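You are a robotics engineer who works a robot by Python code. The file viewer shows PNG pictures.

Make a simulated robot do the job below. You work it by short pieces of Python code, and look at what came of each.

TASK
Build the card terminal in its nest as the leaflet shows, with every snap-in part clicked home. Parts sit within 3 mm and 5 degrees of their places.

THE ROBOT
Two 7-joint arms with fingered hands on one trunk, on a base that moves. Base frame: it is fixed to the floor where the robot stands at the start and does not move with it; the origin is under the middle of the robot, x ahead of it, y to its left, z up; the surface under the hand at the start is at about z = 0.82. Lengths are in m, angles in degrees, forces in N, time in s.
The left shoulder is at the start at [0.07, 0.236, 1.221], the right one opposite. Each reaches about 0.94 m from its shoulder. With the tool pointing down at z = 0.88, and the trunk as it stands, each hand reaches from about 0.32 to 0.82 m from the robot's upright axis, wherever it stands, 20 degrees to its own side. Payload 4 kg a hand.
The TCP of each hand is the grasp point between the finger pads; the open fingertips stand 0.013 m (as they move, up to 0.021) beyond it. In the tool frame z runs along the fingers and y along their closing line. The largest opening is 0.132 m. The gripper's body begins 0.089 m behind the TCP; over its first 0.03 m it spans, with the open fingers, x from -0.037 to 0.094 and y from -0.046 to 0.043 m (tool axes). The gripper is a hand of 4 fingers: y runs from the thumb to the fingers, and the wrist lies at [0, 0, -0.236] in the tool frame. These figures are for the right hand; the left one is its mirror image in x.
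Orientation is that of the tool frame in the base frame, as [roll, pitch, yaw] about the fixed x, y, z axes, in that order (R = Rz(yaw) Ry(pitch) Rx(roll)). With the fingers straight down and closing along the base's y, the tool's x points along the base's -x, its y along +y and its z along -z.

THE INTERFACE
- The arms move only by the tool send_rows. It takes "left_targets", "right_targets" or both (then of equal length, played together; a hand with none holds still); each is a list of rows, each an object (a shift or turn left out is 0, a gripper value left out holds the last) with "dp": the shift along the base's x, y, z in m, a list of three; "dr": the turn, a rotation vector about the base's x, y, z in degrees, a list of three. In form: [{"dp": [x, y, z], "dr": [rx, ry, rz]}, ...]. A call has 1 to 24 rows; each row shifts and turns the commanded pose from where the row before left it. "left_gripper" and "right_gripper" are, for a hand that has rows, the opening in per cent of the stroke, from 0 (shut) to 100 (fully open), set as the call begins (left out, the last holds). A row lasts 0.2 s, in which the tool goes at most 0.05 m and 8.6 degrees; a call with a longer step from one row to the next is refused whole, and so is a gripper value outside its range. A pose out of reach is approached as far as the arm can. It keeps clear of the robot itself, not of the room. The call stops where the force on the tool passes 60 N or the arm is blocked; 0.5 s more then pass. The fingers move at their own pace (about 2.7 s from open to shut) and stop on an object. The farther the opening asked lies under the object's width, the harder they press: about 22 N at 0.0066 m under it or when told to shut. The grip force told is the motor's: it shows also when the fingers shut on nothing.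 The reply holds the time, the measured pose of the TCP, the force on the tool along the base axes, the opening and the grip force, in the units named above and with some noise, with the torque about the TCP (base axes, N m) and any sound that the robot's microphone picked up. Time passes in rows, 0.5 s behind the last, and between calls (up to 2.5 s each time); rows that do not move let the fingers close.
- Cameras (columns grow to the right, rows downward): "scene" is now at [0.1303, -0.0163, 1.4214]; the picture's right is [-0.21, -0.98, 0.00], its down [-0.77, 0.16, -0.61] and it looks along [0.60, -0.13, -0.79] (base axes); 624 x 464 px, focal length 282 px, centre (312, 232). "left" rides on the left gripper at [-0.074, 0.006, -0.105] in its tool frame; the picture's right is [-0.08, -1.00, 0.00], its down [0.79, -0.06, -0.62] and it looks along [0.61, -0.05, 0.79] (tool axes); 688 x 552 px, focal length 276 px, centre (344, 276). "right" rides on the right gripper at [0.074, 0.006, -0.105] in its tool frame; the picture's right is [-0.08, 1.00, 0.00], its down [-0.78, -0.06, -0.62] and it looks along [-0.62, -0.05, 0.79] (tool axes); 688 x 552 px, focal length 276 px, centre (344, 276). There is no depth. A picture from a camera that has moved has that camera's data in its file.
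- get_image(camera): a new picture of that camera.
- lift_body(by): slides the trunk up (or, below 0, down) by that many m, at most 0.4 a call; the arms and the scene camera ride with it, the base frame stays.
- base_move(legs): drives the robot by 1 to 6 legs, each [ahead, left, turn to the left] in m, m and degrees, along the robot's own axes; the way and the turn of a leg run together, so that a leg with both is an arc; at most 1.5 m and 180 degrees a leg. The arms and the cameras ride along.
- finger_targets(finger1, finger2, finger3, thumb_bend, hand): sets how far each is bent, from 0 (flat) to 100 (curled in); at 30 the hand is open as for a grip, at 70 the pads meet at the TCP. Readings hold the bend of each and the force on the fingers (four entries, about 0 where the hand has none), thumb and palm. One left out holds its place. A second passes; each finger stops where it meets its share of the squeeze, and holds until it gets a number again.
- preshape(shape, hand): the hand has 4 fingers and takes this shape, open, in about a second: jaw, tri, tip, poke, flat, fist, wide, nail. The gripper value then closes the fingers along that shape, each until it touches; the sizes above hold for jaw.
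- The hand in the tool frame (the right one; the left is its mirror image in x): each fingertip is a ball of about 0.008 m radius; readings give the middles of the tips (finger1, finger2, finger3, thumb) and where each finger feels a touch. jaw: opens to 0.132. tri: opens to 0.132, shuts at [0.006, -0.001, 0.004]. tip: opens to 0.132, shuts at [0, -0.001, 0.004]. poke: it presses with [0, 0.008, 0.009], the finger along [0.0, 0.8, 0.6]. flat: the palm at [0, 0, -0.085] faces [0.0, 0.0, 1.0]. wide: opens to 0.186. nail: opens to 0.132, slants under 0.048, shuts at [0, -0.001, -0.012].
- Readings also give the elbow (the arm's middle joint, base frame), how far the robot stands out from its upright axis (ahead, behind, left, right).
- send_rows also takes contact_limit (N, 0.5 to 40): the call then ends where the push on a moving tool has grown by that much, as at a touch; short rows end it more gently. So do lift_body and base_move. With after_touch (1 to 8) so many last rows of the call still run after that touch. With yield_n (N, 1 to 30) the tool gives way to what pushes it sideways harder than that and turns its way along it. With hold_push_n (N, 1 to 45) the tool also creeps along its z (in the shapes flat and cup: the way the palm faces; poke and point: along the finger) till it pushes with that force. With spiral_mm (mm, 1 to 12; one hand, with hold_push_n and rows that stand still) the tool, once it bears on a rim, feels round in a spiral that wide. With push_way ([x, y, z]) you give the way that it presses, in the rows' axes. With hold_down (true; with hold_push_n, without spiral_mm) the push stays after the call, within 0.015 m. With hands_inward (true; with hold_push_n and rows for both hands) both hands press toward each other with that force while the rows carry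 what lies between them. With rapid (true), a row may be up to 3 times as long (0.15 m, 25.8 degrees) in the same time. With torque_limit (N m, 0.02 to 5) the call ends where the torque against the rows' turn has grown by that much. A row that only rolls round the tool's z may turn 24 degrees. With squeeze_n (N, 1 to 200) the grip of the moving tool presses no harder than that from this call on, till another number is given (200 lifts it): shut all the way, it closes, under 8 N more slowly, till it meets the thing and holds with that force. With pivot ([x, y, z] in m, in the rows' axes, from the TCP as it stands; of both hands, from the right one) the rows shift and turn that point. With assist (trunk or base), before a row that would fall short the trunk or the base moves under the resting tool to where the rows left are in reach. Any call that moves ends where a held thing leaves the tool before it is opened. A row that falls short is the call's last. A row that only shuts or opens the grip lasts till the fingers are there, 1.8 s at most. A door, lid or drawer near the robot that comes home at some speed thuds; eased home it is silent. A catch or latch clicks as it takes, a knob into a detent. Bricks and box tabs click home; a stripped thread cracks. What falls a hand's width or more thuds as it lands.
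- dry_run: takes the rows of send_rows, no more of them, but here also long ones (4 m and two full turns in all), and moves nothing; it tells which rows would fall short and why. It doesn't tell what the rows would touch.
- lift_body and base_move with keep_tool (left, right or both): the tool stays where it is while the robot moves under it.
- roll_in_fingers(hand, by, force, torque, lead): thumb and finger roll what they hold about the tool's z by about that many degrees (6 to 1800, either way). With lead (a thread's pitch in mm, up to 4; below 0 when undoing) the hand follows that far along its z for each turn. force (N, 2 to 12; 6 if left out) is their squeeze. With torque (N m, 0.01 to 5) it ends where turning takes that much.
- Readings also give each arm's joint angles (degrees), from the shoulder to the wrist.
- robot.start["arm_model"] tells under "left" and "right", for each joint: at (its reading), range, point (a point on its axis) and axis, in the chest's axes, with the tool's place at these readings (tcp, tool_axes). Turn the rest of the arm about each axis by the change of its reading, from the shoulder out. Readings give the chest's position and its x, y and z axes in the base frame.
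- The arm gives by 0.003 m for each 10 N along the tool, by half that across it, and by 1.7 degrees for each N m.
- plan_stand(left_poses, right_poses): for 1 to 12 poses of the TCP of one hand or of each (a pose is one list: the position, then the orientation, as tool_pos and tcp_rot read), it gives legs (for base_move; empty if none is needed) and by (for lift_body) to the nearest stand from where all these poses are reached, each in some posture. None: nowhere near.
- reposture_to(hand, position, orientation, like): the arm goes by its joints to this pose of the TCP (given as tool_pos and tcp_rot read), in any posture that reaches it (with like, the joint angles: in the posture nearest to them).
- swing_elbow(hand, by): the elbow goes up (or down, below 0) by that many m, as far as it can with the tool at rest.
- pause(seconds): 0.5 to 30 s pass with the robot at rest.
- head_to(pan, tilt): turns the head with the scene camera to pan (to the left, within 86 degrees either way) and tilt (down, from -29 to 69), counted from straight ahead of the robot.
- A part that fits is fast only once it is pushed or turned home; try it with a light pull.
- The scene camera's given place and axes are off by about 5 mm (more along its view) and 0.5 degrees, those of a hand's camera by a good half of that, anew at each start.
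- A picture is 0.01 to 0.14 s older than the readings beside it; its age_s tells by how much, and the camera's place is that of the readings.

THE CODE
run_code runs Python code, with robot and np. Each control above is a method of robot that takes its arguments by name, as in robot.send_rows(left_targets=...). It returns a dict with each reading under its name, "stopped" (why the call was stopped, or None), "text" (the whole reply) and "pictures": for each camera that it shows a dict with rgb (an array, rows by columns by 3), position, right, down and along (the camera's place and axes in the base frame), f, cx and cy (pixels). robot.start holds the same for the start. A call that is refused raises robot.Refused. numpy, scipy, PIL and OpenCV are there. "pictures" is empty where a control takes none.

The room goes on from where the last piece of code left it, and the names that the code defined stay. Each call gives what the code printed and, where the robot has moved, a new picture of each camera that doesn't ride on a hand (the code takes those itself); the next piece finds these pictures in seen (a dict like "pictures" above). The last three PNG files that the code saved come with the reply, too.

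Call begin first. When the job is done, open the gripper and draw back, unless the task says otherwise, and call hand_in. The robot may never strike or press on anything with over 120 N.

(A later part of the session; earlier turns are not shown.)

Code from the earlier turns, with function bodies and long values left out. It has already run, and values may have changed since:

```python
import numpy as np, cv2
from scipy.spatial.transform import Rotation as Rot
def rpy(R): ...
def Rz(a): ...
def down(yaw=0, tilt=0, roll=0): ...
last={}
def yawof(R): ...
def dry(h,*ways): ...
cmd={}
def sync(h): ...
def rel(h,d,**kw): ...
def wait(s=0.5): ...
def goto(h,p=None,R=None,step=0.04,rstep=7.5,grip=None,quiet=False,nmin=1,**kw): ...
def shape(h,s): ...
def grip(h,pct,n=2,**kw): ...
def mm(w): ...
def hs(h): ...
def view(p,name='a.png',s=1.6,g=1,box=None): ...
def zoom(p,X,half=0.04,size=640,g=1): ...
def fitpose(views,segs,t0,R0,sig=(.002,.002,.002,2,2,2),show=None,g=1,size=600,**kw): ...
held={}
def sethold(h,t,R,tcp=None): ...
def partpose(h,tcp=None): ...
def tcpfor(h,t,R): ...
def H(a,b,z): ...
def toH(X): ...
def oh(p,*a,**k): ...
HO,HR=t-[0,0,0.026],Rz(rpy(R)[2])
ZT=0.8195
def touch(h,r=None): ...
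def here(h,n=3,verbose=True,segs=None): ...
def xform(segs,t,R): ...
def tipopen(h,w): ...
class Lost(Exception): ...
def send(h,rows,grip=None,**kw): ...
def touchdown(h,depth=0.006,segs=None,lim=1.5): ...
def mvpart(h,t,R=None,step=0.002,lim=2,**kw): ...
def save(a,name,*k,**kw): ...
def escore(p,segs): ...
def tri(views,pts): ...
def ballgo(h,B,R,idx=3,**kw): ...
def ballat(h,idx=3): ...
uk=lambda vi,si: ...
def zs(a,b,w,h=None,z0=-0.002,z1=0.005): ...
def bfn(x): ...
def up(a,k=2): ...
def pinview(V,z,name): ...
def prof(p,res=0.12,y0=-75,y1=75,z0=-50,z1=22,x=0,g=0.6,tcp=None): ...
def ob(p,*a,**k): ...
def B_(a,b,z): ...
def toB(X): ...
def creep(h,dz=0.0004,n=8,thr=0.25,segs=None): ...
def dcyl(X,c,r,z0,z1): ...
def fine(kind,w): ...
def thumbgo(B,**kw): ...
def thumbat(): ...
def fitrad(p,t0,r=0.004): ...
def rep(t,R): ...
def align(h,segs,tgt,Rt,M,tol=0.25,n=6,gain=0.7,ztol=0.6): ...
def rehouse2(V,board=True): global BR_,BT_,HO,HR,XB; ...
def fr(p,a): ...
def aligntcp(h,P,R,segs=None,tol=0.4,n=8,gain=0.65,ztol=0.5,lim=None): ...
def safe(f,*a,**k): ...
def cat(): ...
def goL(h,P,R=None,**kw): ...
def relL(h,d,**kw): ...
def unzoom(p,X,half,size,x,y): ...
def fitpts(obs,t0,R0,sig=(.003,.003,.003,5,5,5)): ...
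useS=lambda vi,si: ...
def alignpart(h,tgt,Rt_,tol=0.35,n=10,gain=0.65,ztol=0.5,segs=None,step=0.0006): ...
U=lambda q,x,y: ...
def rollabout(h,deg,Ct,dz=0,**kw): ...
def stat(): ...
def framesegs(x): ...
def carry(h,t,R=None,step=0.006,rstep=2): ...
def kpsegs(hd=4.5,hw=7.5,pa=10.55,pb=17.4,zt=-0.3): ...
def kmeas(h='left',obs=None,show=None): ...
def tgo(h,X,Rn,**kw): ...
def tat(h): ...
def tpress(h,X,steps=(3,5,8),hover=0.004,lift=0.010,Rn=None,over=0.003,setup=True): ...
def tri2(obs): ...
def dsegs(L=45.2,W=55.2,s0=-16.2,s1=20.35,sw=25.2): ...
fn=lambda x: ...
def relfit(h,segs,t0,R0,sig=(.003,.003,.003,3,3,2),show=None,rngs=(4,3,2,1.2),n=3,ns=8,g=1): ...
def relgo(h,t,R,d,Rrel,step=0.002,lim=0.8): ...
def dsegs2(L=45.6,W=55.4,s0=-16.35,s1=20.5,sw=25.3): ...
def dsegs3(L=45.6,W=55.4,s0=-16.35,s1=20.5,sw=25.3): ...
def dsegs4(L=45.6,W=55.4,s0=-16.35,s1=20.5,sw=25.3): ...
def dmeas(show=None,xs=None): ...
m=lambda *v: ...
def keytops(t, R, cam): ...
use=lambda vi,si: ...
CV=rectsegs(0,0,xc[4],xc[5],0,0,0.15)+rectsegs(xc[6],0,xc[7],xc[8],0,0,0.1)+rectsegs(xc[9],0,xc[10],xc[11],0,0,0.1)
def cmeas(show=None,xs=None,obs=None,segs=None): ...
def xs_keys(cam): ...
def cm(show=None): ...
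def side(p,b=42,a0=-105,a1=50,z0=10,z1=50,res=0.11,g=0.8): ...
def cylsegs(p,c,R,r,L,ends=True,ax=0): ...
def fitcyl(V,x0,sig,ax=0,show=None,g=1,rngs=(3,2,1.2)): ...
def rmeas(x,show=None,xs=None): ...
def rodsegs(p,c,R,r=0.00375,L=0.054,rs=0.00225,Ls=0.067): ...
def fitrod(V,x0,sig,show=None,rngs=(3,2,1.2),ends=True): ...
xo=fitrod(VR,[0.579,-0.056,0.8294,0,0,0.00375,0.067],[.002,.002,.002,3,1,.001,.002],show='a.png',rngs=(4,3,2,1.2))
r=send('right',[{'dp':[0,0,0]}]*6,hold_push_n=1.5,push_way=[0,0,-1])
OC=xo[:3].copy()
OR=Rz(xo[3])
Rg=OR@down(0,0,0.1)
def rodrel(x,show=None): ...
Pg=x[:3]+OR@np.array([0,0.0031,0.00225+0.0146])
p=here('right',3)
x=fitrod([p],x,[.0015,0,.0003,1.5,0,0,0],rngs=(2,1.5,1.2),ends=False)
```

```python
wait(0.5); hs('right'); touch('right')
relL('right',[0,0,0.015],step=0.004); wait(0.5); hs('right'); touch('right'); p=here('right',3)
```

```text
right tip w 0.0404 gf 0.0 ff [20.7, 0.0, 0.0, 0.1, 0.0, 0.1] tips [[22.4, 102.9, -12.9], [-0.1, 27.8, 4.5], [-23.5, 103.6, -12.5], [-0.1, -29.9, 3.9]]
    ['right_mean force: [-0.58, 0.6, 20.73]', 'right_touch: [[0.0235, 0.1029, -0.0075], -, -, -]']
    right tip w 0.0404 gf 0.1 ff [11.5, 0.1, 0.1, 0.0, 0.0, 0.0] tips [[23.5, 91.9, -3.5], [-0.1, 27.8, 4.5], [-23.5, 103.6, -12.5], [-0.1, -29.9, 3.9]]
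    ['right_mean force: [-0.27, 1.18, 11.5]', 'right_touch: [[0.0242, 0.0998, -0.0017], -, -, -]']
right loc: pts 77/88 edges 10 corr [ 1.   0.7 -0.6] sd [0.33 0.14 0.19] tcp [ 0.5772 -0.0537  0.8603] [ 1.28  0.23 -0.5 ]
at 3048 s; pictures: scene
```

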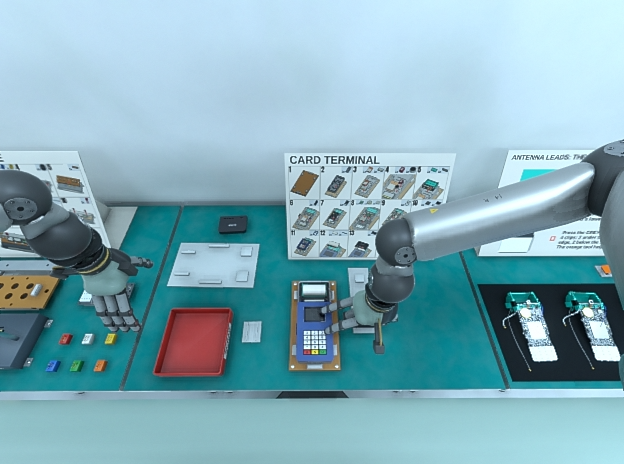

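```python
relL('right',[0,0,0.025],step=0.005); wait(0.5); hs('right'); touch('right')
shape('right','jaw'); grip('right',100,5)
goL('right',[0.585,0.03,0.91],down(90)); goL('right',[0.585,0.04,0.90],down(90)); wait(0.5); p=here('right',4)
rehouse2([p],board=False)
CT2,CR2=fitpose([p],[s for i,s in enumerate(CV) if i!=3],H(-29.9,0,33.6),HR,sig=(.001,.001,.001,1,1,1),rngs=(2,1.5,1.2)); print(toH(CT2),rpy(HR.T@CR2))
save(zoom(p,H(0,0,28),0.11,1100,g=0.8),'a.png',1)
```

```text
right tip w 0.0404 gf 0.1 ff [0.0, 0.0, 0.1, 0.1, 0.0, 0.0] tips [[22.9, 102.1, -13.2], [-0.1, 27.8, 4.5], [-23.5, 103.6, -12.5], [-0.1, -29.9, 3.9]]
    ['right_mean force: [0.44, -0.07, -0.21]']
!! off by [-0.0002 -0.0007 -0.005 ]
!! off by [-0.001  -0.0009 -0.0049]
right loc: pts 103/114 edges 60 corr [-0.1  1.3 -1.2] sd [0.13 0.09 0.19] tcp [0.585  0.0389 0.895 ] [-1.68 -0.5  90.16]
pose [0.5892 0.07   0.8293] [ 0.    0.   -0.11] moved [-0.07  0.08  0.  ] [0.   0.   0.16]
pose [0.5591 0.0702 0.8626] [ 0.34 -0.83 -0.51] moved [-0.19  0.15 -0.28] [ 0.33 -0.83 -0.39]
[-30.0937   0.1507  33.3235] [ 0.3388 -0.827  -0.3965]
at 3057 s; pictures: scene, a.png
```

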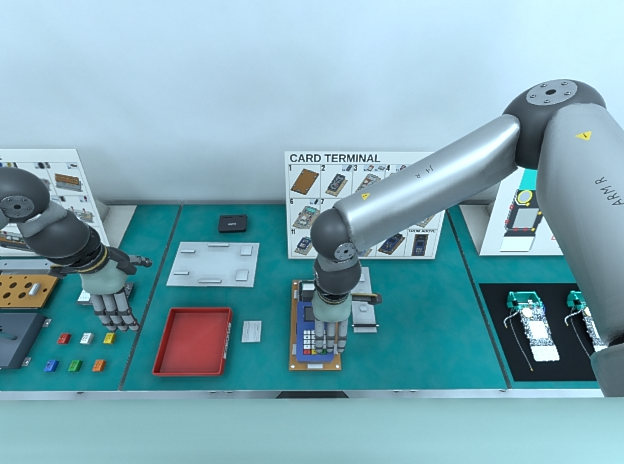

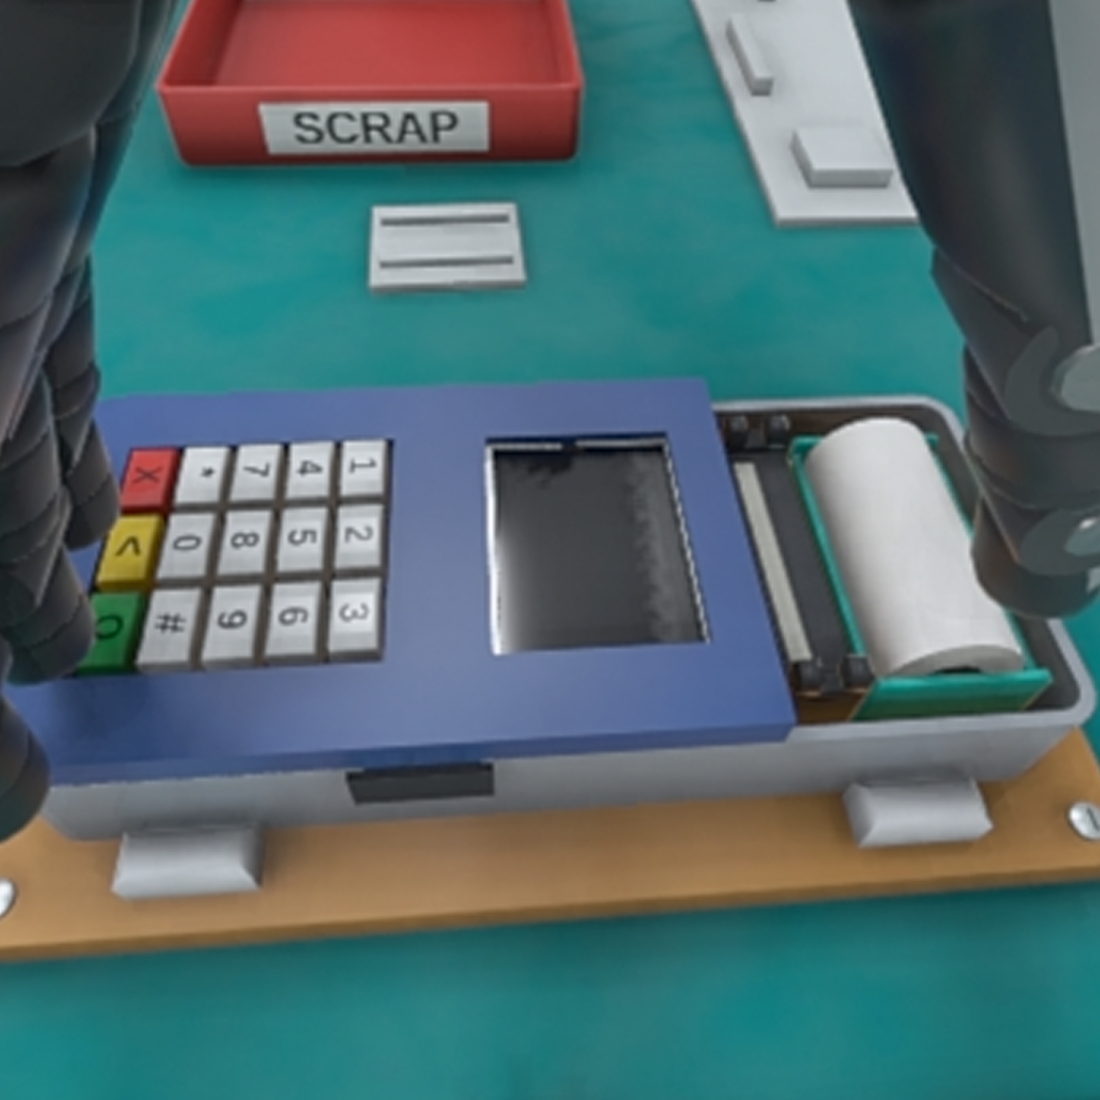

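```python
CT2=H(-29.95,0.05,33.5); CR2=HR@Rz(-0.1); CW2=xform(CV,CT2,CR2)
Rg=OR@down(180,0,0.1)
goL('right',[0.585,-0.06,0.905],down(90)); 
dry('right',(np.array([0.578,-0.058,0.88]),Rg),(np.array([0.578,-0.058,0.843]),Rg),(H(49,-3,60),Rg),(H(49,-3,43),Rg))
goL('right',[0.578,-0.058,0.885],Rg); grip('right',mm(60),5,squeeze_n=5); tipopen('right',40); hs('right')
Pg=OC+OR@np.array([0,-0.0031,0.00225+0.0146])
goL('right',Pg+[0,0,0.015],Rg,step=0.005,contact_limit=1.2); wait(0.5); p=here('right',3,True,CW2[:3]+CW2[4:])
x=fitrod([p],xo,[.0015,.0015,.0003,1.5,0,0,0],rngs=(3,2,1.2)); print('tcp-rod',((cmd['right'][0]-x[:3])*1e3).round(2)); view(p,'a.png',1.6)
```

```text
every row is in reach
right fingertips at the last pose, as now bent (base frame): [[0.645, -0.145, 0.869], [0.623, -0.139, 0.869], [0.6, -0.136, 0.869], [0.655, 0.007, 0.87]]
    right tip w 0.0405 gf 0.0 ff [0.0, 0.1, 0.0, 0.0, 0.1, 0.0] tips [[23.6, 100.5, -10.2], [-0.5, 27.7, 5.4], [-23.2, 102.7, -11.8], [-0.7, -30.2, 4.2]]
right loc: pts 3/3 edges 54 corr [-0.3 -0.  -0.5] sd [0.13 0.15 0.18] tcp [ 0.5777 -0.0573  0.8592] [  0.11   0.02 179.71]
fit [ 0.5778  -0.05511  0.82734  0.05034 -0.2689   0.00388  0.06606] sd [0.00011 0.00006 0.00021 0.15226 0.      0.      0.     ] med|r| 0.09 n=36
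tcp-rod [-0.06 -2.16 31.83]
at 3072 s; pictures: scene, a.png
```

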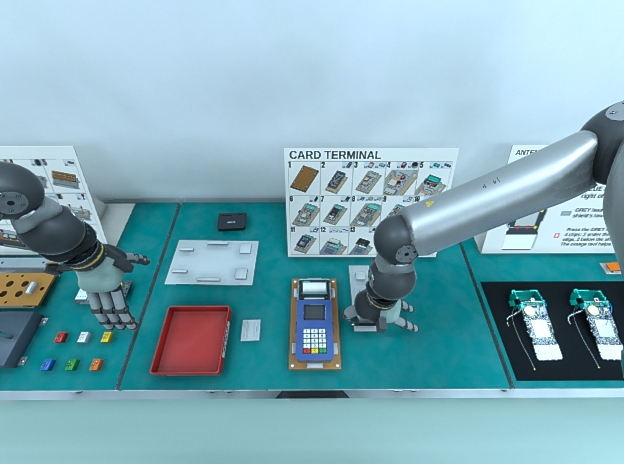

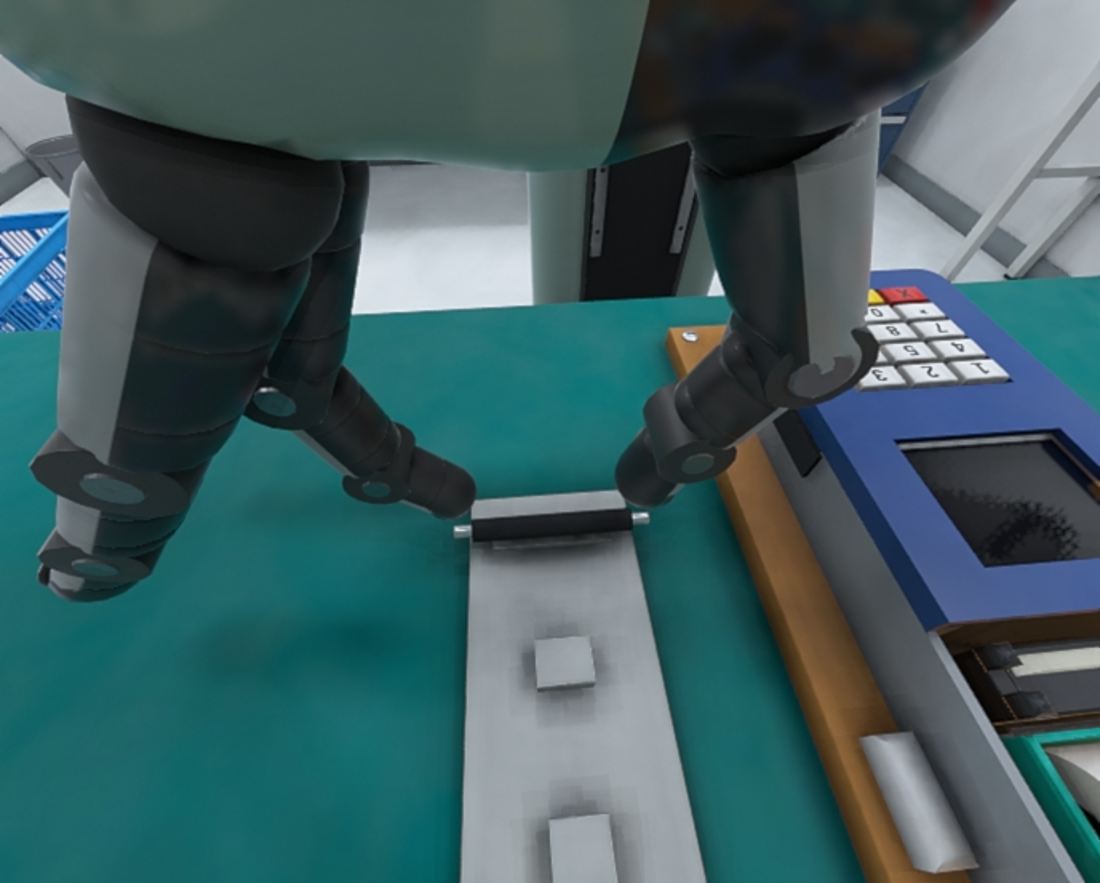

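```python
XC=CW2[:3]+CW2[4:]
def salign(h,P,R,segs=None,tol=0.35,n=5,gain=0.65):
    for i in range(n):
        here(h,3,False,segs); e=(cmd[h][0]-P)*1e3
        if max(last[h+'_finger forces'])>0.6: print('   TOUCHING',last[h+'_finger forces']); return False
        if np.abs(e[:2]).max()<tol and abs(e[2])<0.6: break
        k=1 if np.abs(e).max()>2 else gain
        r=goto(h,cmd[h][0]-e*k/1000,R,step=0.002 if k==1 else 0.0006,quiet=True,**(dict(contact_limit=1.0) if k==1 else {})); wait(0.5)
        if not r['ok']: touch(h,r); return False
    print('   salign err',e.round(2),yawof(cmd[h][1]).round(2)); return True
OC=np.array([0.5779,-0.0550,0.8274]); OR=Rz(-0.1); Rg=OR@down(180,0,0.1)
Pg=OC+OR@np.array([0,-0.0031,0.00225+0.0146])
ok=salign('right',Pg+[0,0,0.003],Rg,XC)
if ok:
    p=touchdown('right',0.005,XC,lim=0.8); hs('right'); print(((cmd['right'][0]-OC)*1e3).round(2))
    save(zoom(p,OC,0.045,900,g=0.8),'a.png',1)
```

```text
salign err [-0.24 -0.11 -0.01] [   0.2   -0.  -179.8]
   >> stopped in row 6 (right hand): the force on the tool changed by as much as was asked; the commanded pose now lies on the row's line, as far along as the tool got
stopped
    ['right_touch: [-, -, -, [0.0004, -0.0306, 0.0137]]']
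   tcp above bench 25.8
    right tip w 0.0404 gf 0.0 ff [0.0, 0.1, 0.0, 0.0, 0.8, 0.0] tips [[23.6, 100.5, -10.2], [-0.5, 27.7, 5.4], [-23.5, 102.4, -11.3], [0.0, -30.4, 2.9]]
[ 0.41 -3.2  17.91]
at 3079 s; pictures: scene, a.png
```

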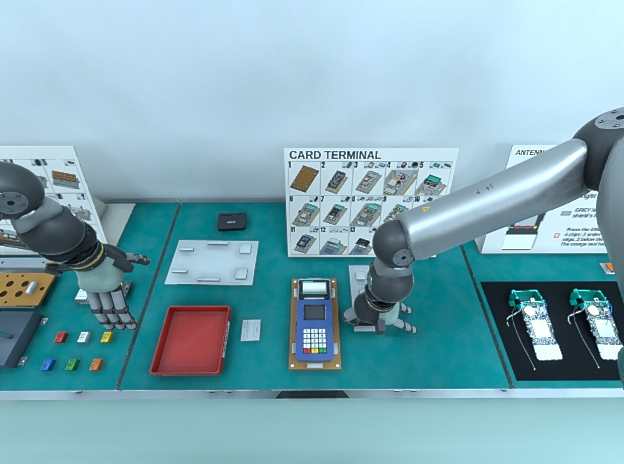

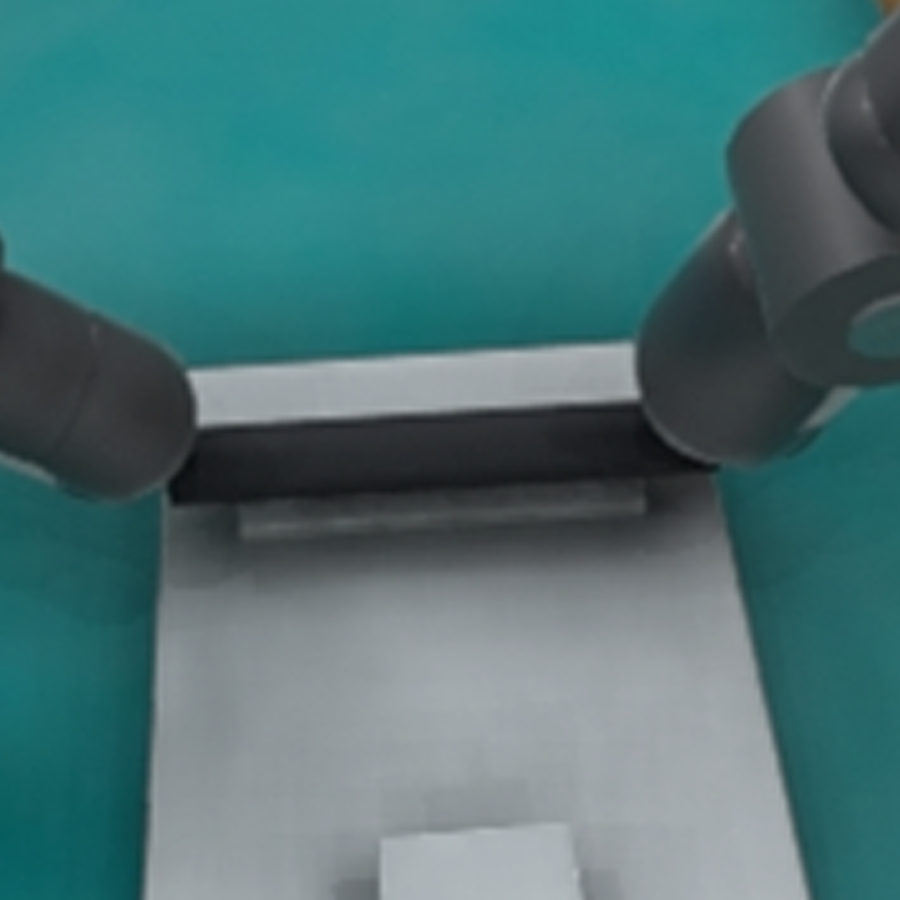

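```python
r=send('right',[{'dp':[0,0,0]}]*6,hold_push_n=2.5,push_way=[0,0,-1]); touch('right',r); hs('right'); sync('right')
p=here('right',3,False,XC); print(((cmd['right'][0]-OC)*1e3).round(2))
safe(lambda:grip('right',mm(24),8,squeeze_n=5)); wait(0.5); hs('right'); touch('right')
p=here('right',3,False,XC); x=fitrod([p],np.r_[OC,-0.1,0,xo[5:]],[.0015,0,.0005,1.5,0,0,0],rngs=(2,1.5,1.2),ends=False); print('tcp-rod',((cmd['right'][0]-x[:3])*1e3).round(2))
i1=zoom(p,OC,0.045,700,g=0.8)
try: rel('right',[0,0,0.0035],step=0.0008,quiet=True)
except Lost as e: print(e)
wait(0.5); hs('right'); touch('right'); p=here('right',3,False,XC)
save(np.hstack([i1,zoom(p,OC+[0,0,0.003],0.045,700,g=0.8)]),'a.png',1)
```

```text
['right_mean force: [-0.23, 0.06, 2.15]', 'right_touch: [-, [-0.0003, 0.0281, 0.0142], -, [-0.0001, -0.03, 0.0138]]']
    right tip w 0.0386 gf 0.1 ff [0.0, 0.3, 0.0, 0.0, 3.0, 0.0] tips [[23.6, 100.5, -10.2], [-0.5, 27.7, 5.4], [-23.5, 102.4, -11.3], [-0.1, -29.2, 3.7]]
[ 0.35 -2.89 17.75]
    right tip w 0.0333 gf 5.1 ff [0.1, 5.7, 0.0, 0.0, 5.9, 0.0] tips [[22.3, 87.0, -0.1], [0.0, 25.2, 5.3], [-23.2, 82.7, 1.6], [0.0, -26.0, 3.7]]
    ['right_mean force: [0.53, 0.07, 3.12]', 'right_touch: [-, [-0.0012, 0.0249, 0.0138], -, [-0.0014, -0.029, 0.0147]]']
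fit [ 0.57787 -0.055    0.82758 -0.11357  0.       0.00388  0.06606] sd [0.00028 0.      0.00049 0.20642 0.      0.      0.     ] med|r| 0.10 n=19
tcp-rod [ 0.1  -3.15 17.66]
    right tip w 0.0333 gf 5.1 ff [0.0, 5.1, 0.1, 0.1, 5.2, 0.1] tips [[22.3, 87.0, -0.1], [0.0, 25.2, 5.3], [-23.2, 82.7, 1.6], [0.0, -26.0, 3.7]]
    ['right_mean force: [-0.08, 0.2, -0.06]', 'right_touch: [-, [-0.0008, 0.0244, 0.0134], -, [-0.0012, -0.0298, 0.0136]]']
at 3086 s; pictures: scene, a.png
```

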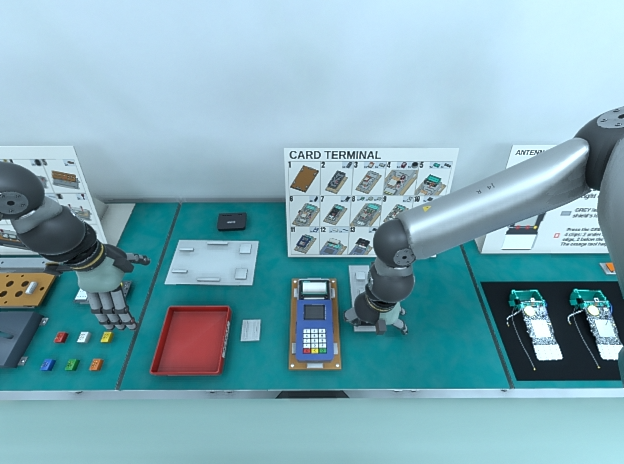

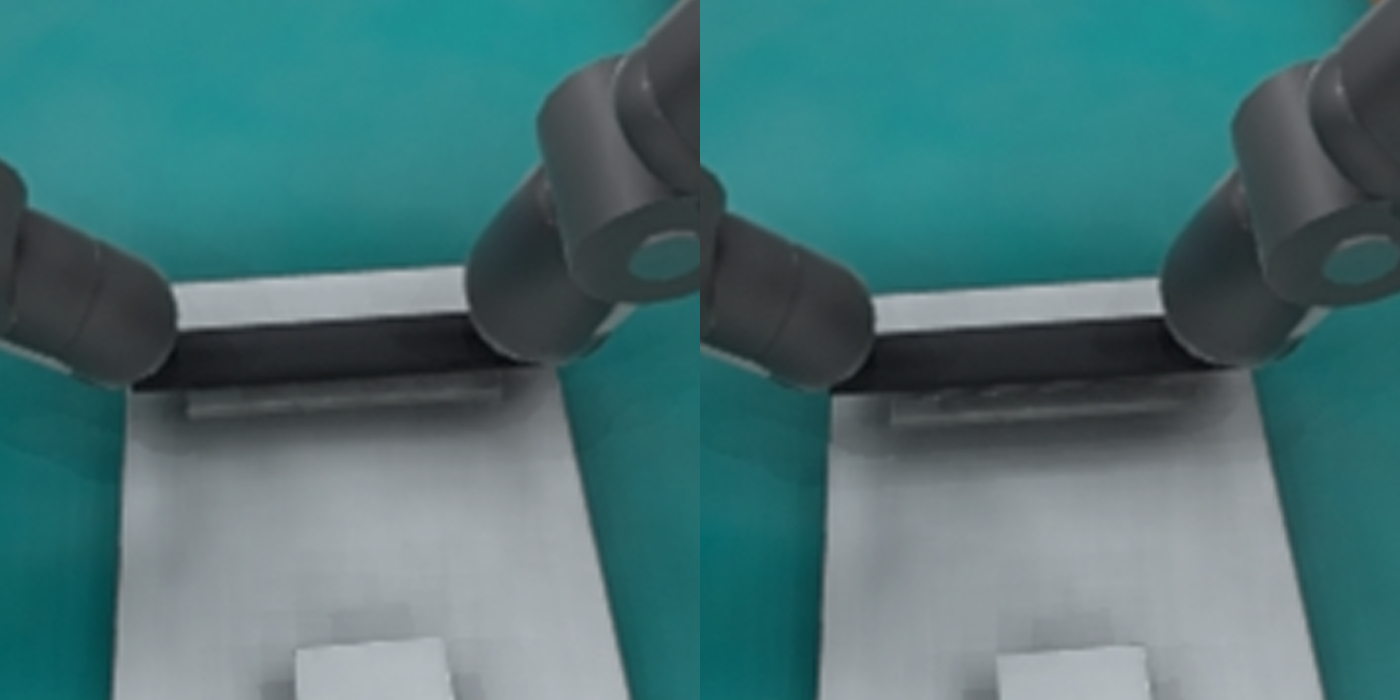

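```python
held['right']=(np.array([0.0001,-0.0027,0.0171]),down(180).T)
def omeas(show=None,xs=None,zs=0.0002):
    p=here('right',3,False,xs or XC); t0,R0=partpose('right'); r_=rpy(R0)
    x=fitrod([p],np.r_[t0,r_[2],r_[0],xo[5:]],[.001,0,zs,1,0,0,0],rngs=(2,1.5,1.2),ends=False,show=show)
    sethold('right',x[:3],Rz(x[3])@Rot.from_euler('x',x[4],degrees=True).as_matrix())
    print('   rod H',toH(x[:3]).round(2),'yaw',round(x[3]-rpy(HR)[2],2),'held',(held['right'][0]*1e3).round(2),last['right_finger forces']); return p,x
rows=[{'dp':d} for d in [[0,0,0.004],[0,0,-0.004],[0,0.003,0],[0,-0.003,0],[0,-0.003,0],[0,0.003,0],[-0.0015,0,0.003],[0.0015,0,-0.003]]]*2
try:
    p0,x=omeas()
    for i in range(2):
        send('right',rows); wait(0.5); touch('right'); p,x=omeas()
    c=partpose('right')[0]; a=zoom(p,c,0.04,700,g=0.7); q=dict(p); q['rgb']=p0['rgb']; save(np.hstack([zoom(q,c,0.04,700,g=0.7),a]),'a.png',1)
except Lost as e: print(e)
```

```text
fit [ 0.57779 -0.05604  0.83013 -0.15787 -0.17989  0.00388  0.06606] sd [0.00012 0.      0.0002  0.2035  0.      0.      0.     ] med|r| 0.08 n=18
   rod H [ -11.2  -126.04    0.83] yaw -0.05 held [ 0.2  -2.7  17.14] [0.0, 5.2, 0.0, 0.1, 5.2, 0.0]
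    ['right_mean force: [0.35, 0.05, -0.09]', 'right_touch: [-, [-0.0015, 0.0241, 0.0136], -, [-0.0009, -0.0293, 0.0138]]']
fit [ 0.57776 -0.05587  0.83004 -0.16578 -0.18038  0.00388  0.06606] sd [0.00012 0.      0.0002  0.20521 0.      0.      0.     ] med|r| 0.08 n=18
   rod H [ -11.23 -125.87    0.74] yaw -0.06 held [ 0.19 -2.7  17.17] [0.0, 5.2, 0.0, 0.0, 5.1, 0.0]
    ['right_mean force: [-0.11, -0.04, 0.1]', 'right_touch: [-, [-0.0004, 0.0235, 0.0141], -, [-0.0012, -0.0289, 0.0135]]']
fit [ 0.57838 -0.05557  0.8308  -0.18314 -0.19201  0.00388  0.06606] sd [0.00012 0.      0.0002  0.20391 0.      0.      0.     ] med|r| 0.11 n=18
   rod H [ -10.61 -125.57    1.5 ] yaw -0.07 held [ 0.16 -2.7  17.21] [0.0, 5.2, 0.0, 0.0, 5.1, 0.1]
at 3096 s; pictures: scene, a.png
```

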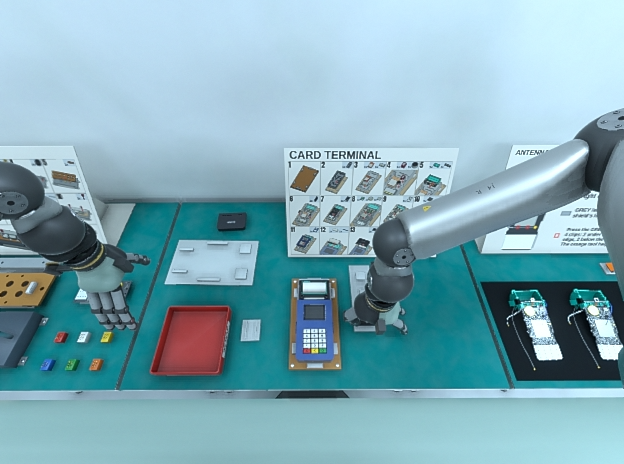

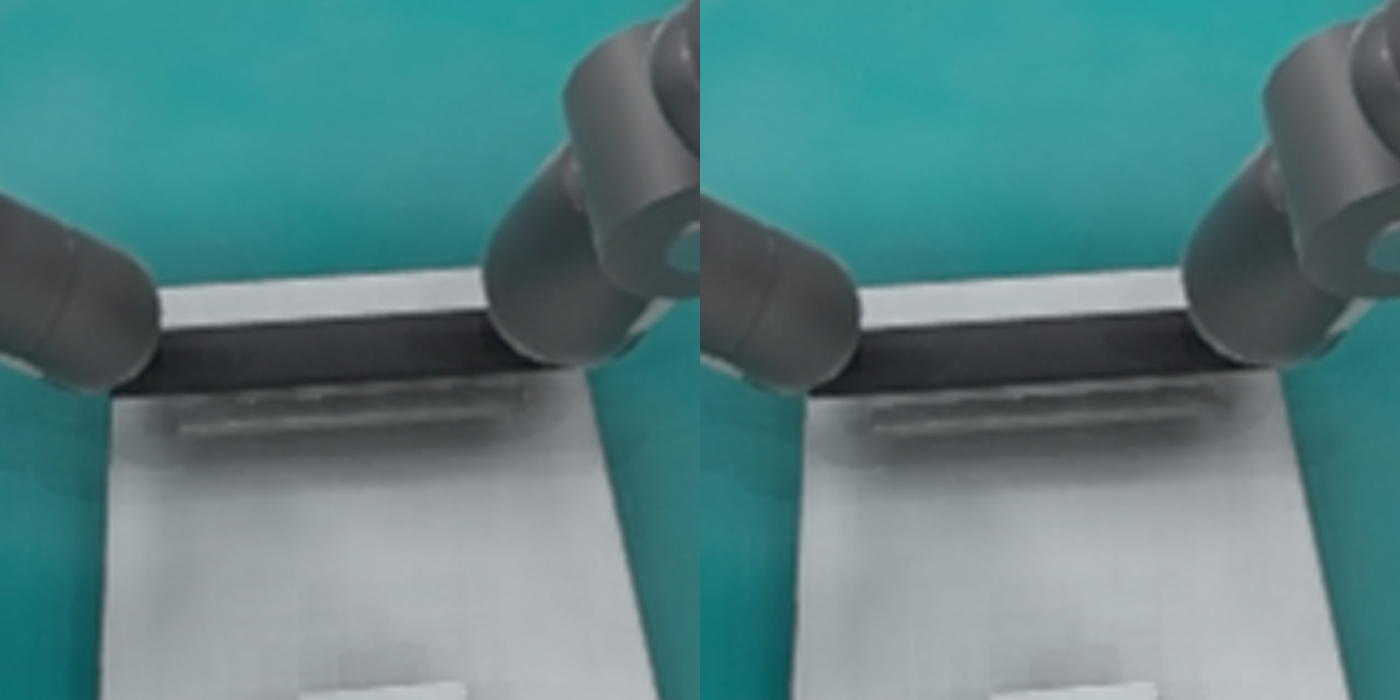

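```python
try:
    carry('right',[0.58,-0.055,0.840],None,step=0.002); carry('right',[0.625,-0.045,0.842],None,step=0.005)
    carry('right',[0.638,-0.035,0.871],HR,step=0.004); carry('right',H(49.2,0,41),HR,step=0.005); wait(0.5); touch('right')
    p,x=omeas(); view(p,'b.png',1.6)
    save(np.vstack([oh(p,30,70,-48,48,z,res=0.07,g=0.6) for z in (31,)]),'a.png',1)
except Lost as e: print(e)
```

```text
['right_mean force: [0.21, -0.05, 0.27]', 'right_touch: [-, [-0.0017, 0.0246, 0.0148], -, [-0.0017, -0.029, 0.0133]]']
fit [0.63831 0.07016 0.86972 0.0383  0.19249 0.00388 0.06606] sd [0.00012 0.      0.0002  0.21685 0.      0.      0.     ] med|r| 0.09 n=18
   rod H [49.08  0.27 40.42] yaw 0.15 held [ 0.18 -2.7  17.21] [0.0, 4.9, 0.1, 0.2, 4.9, 0.1]
at 3107 s; pictures: scene, b.png, a.png
```

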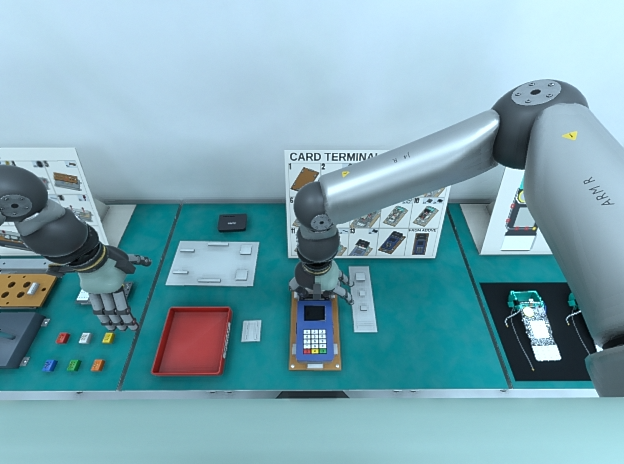

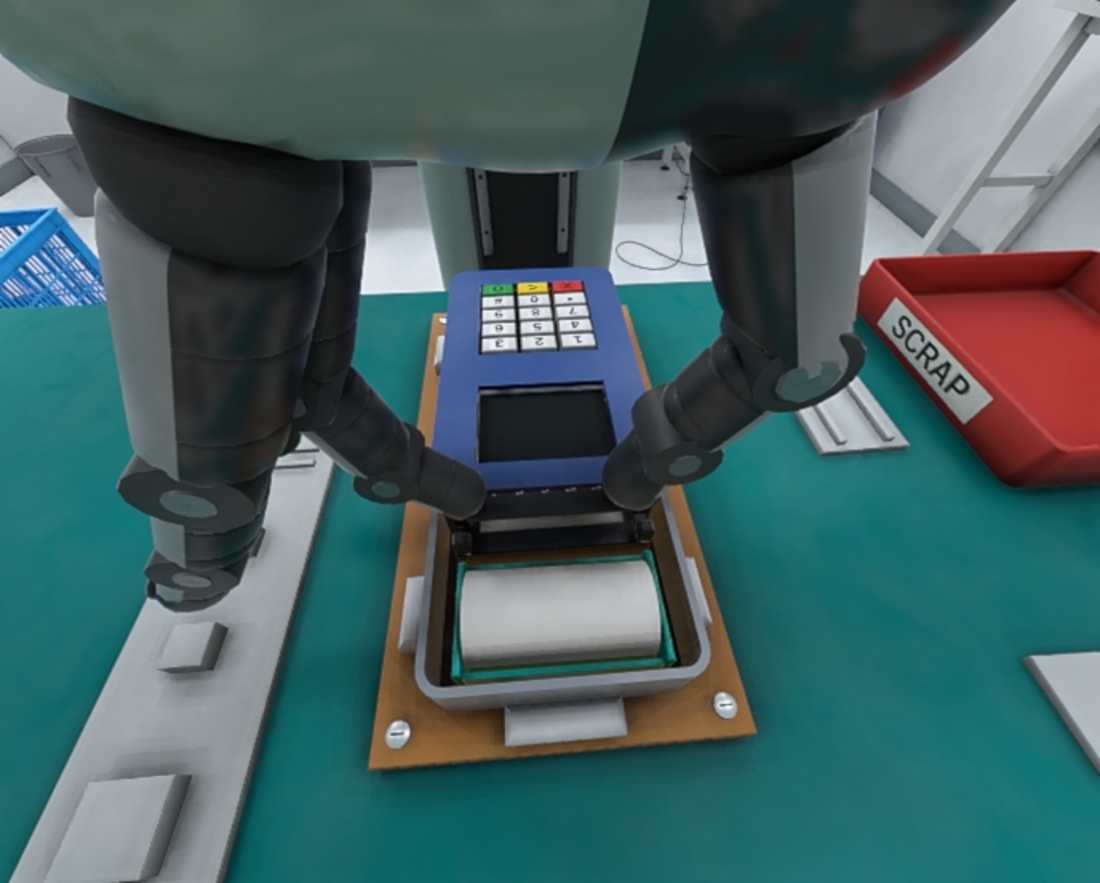

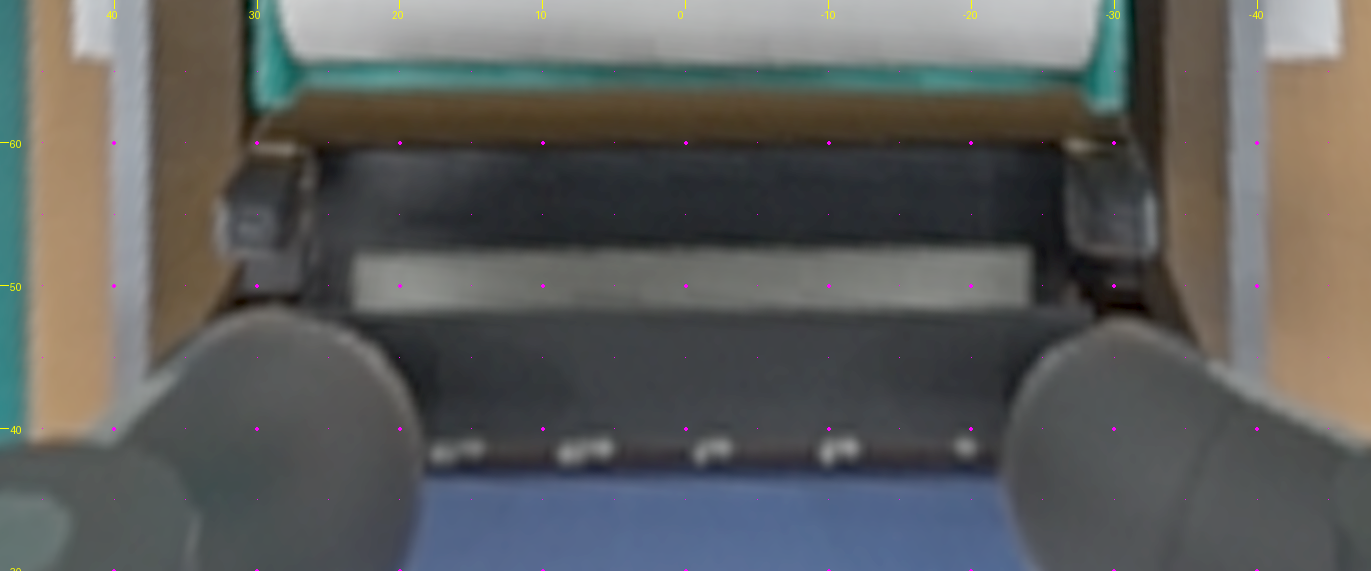

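```python
P,Rt=tcpfor('right',H(49.2,0.0,34.8),HR)
try:
    ok=salign2=None
    for i in range(6):
        here('right',3,False,XC); e=(cmd['right'][0]-P)*1e3
        if np.abs(e[:2]).max()<0.25 and abs(e[2])<0.6: break
        k=1 if np.abs(e).max()>2 else 0.6
        r=goto('right',cmd['right'][0]-e*k/1000,Rt,step=0.0015 if k==1 else 0.0006,quiet=True,**(dict(contact_limit=1.0) if k==1 else {})); wait(0.5)
    t,R=partpose('right'); print(i,toH(t).round(2),rpy(HR.T@R).round(2))
    for z in (32.5,31,29.5,28,26.5):
        r=mvpart('right',H(49.2,0,z),HR,step=0.0005,lim=0.8); wait(0.5); p=here('right',3,False,XC); t,R=partpose('right'); print(z,toH(t).round(2),rpy(HR.T@R).round(2),last['right_finger forces'],last['right_mean force'])
        if not r['ok']: break
except Lost as e: print(e)
touch('right'); p=here('right',3,False,XC); save(zoom(p,H(49,0,28),0.05,1000,g=0.6),'a.png',1)
```

```text
5 [49.13 -0.25 35.1 ] [-0.19 -0.28  0.15]
32.5 [48.79 -0.41 32.41] [ 0.4  -0.09 -0.36] [0.0, 4.9, 0.0, 0.2, 5.1, 0.0] [0.11, -0.08, -0.08]
31 [49.75  0.09 31.15] [-0.1   0.    0.15] [0.0, 4.9, 0.0, 0.0, 5.1, 0.0] [0.02, 0.1, -0.17]
   >> stopped in row 4 (right hand): the force on the tool changed by as much as was asked; the commanded pose now lies on the row's line, as far along as the tool got
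    ['right_touch: [-, [-0.0013, 0.0239, 0.0141], -, [-0.0015, -0.0292, 0.0144]]']
29.5 [49.37  0.01 30.3 ] [-0.1   0.03  0.15] [0.0, 5.0, 0.0, 0.1, 5.1, 0.1] [-0.15, 0.09, -0.14]
    ['right_mean force: [-0.15, 0.09, -0.14]', 'right_touch: [-, [-0.0016, 0.0242, 0.0146], -, [-0.0011, -0.0287, 0.0139]]']
at 3124 s; pictures: scene, a.png
```

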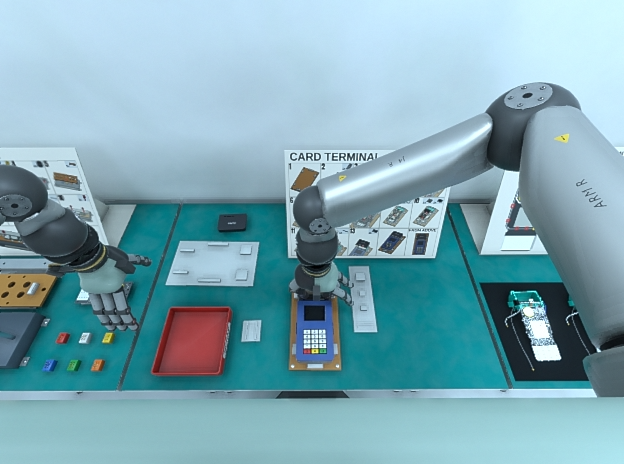

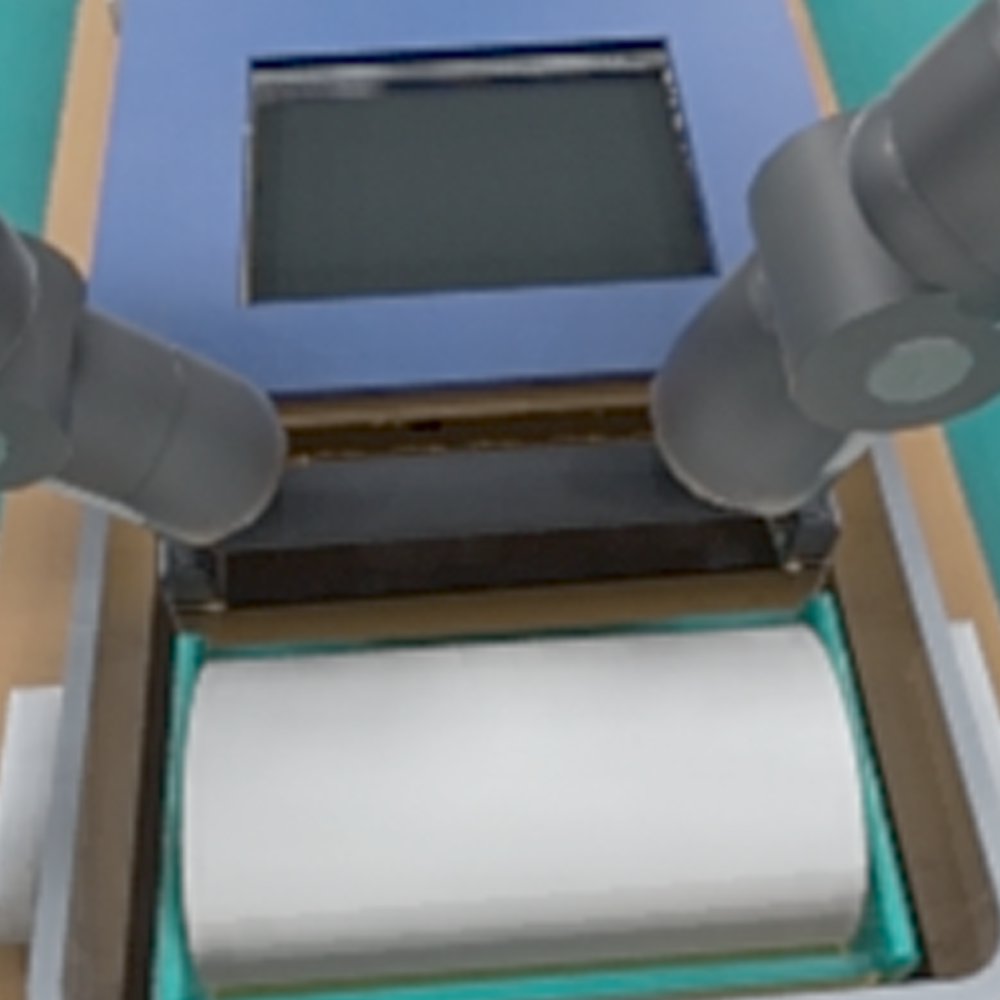

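```python
try:
    r=send('right',[{'dp':[0,0,0]}]*7,hold_push_n=2,push_way=[0,0,-1]); touch('right',r); sync('right'); hs('right')
except Lost as e: print(e)
p=here('right',3,False,XC); t,R=partpose('right'); print(toH(t).round(2),rpy(HR.T@R).round(2),last['right_wrist_torque'])
save(zoom(p,H(49,0,28),0.05,1000,g=0.6),'a.png',1)
```

```text
['right_mean force: [-0.35, 0.17, 0.44]', 'right_touch: [-, [-0.0014, 0.0253, 0.0136], -, [-0.0007, -0.0293, 0.0142]]']
    right tip w 0.0333 gf 5.0 ff [0.0, 6.7, 0.1, 0.0, 5.4, 0.0] tips [[22.3, 87.0, -0.1], [0.0, 25.2, 5.3], [-23.2, 82.7, 1.6], [0.0, -26.0, 3.7]]
[49.42  0.04 27.26] [-0.2   0.    0.16] [-0.01, 0.02, -0.05]
at 3126 s; pictures: scene, a.png
```

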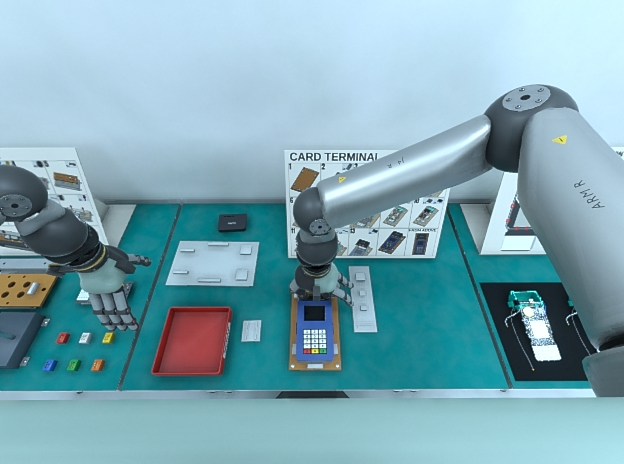

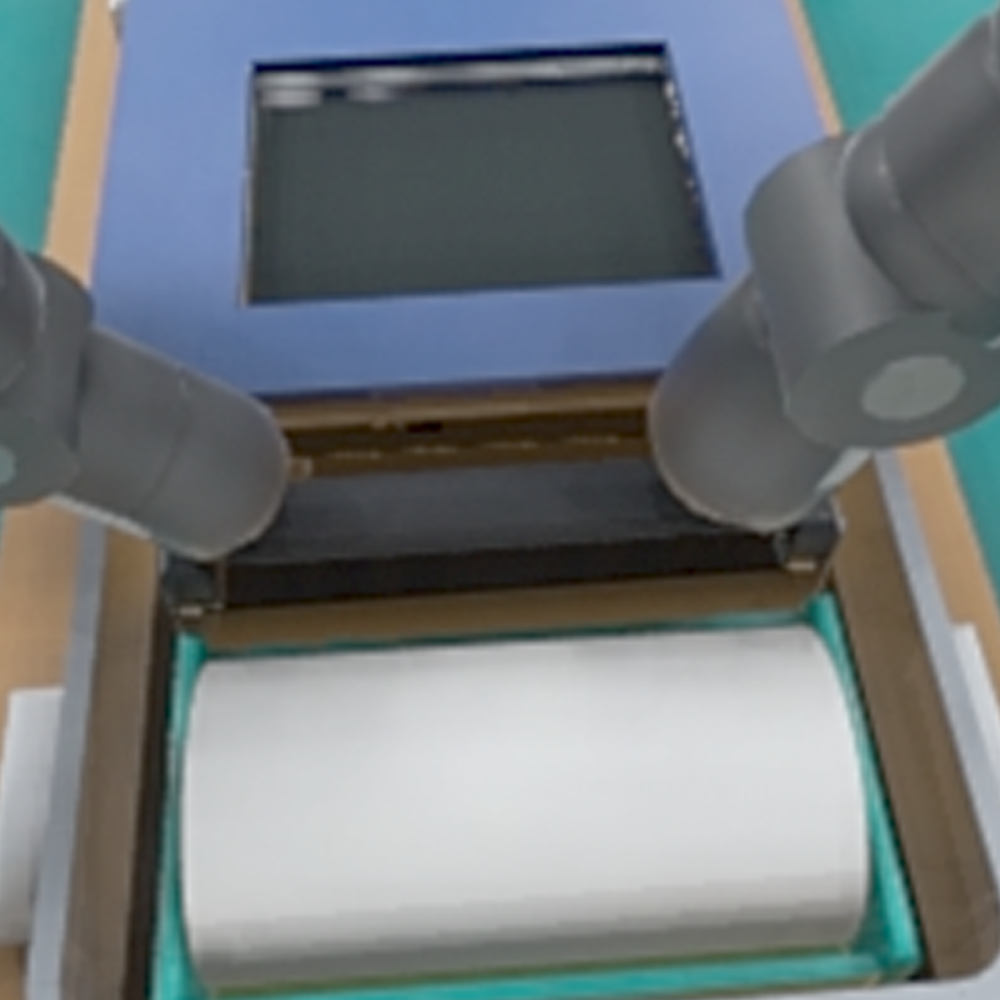

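```python
try: rel('right',[0,0,0.0018],step=0.0006,quiet=True)
except Lost as e: print(e)
wait(0.5); hs('right')
safe(lambda:grip('right',mm(39),4)); hs('right'); touch('right')
relL('right',[0,0,0.004],step=0.001); relL('right',[0,0,0.02],step=0.005); shape('right','jaw'); grip('right',100,5); wait(0.5)
V=[here('right',4,True,XC)]
goL('right',[0.645,0.069,0.895],down(90)); wait(0.5); V.append(here('right',4,True,XC))
save(np.hstack([zoom(p,H(52,0,27),0.048,750,g=0.6) for p in V]),'a.png',1)
x=fitrod(V,np.r_[H(49.2,0,27.2),-0.1,0,xo[5:]],[.001,.001,.001,1,1,0,0],rngs=(1.5,1.2)); print(toH(x[:3]))
```

```text
right tip w 0.0333 gf 5.0 ff [0.1, 5.0, 0.1, 0.0, 5.2, 0.1] tips [[22.3, 87.0, -0.1], [0.0, 25.2, 5.3], [-23.2, 82.7, 1.6], [0.0, -26.0, 3.7]]
    right tip w 0.0395 gf 0.1 ff [0.0, 0.1, 0.0, 0.1, 0.4, 0.0] tips [[22.9, 101.9, -11.9], [0.4, 27.2, 5.0], [-22.9, 103.6, -12.2], [0.8, -30.6, 2.5]]
    ['right_mean force: [-0.2, -0.44, 0.25]', 'right_touch: [-, -, -, [0.0008, -0.0338, 0.0142]]']
right loc: pts 4/6 edges 113 corr [-0.1 -0.   0.3] sd [0.09 0.08 0.12] tcp [0.6388 0.0678 0.8994] [   0.11   -0.07 -179.81]
right loc: pts 95/116 edges 92 corr [ 1.4  0.4 -0. ] sd [0.08 0.04 0.06] tcp [0.6458 0.0692 0.8954] [ 0.07  0.02 89.89]
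fit [ 0.63851  0.0703   0.8565  -0.04689  0.17473  0.00388  0.06606] sd [0.00004 0.00005 0.00012 0.13546 0.23608 0.      0.     ] med|r| 0.10 n=70
[49.2858  0.4185 27.2005]
at 3139 s; pictures: scene, a.png
```

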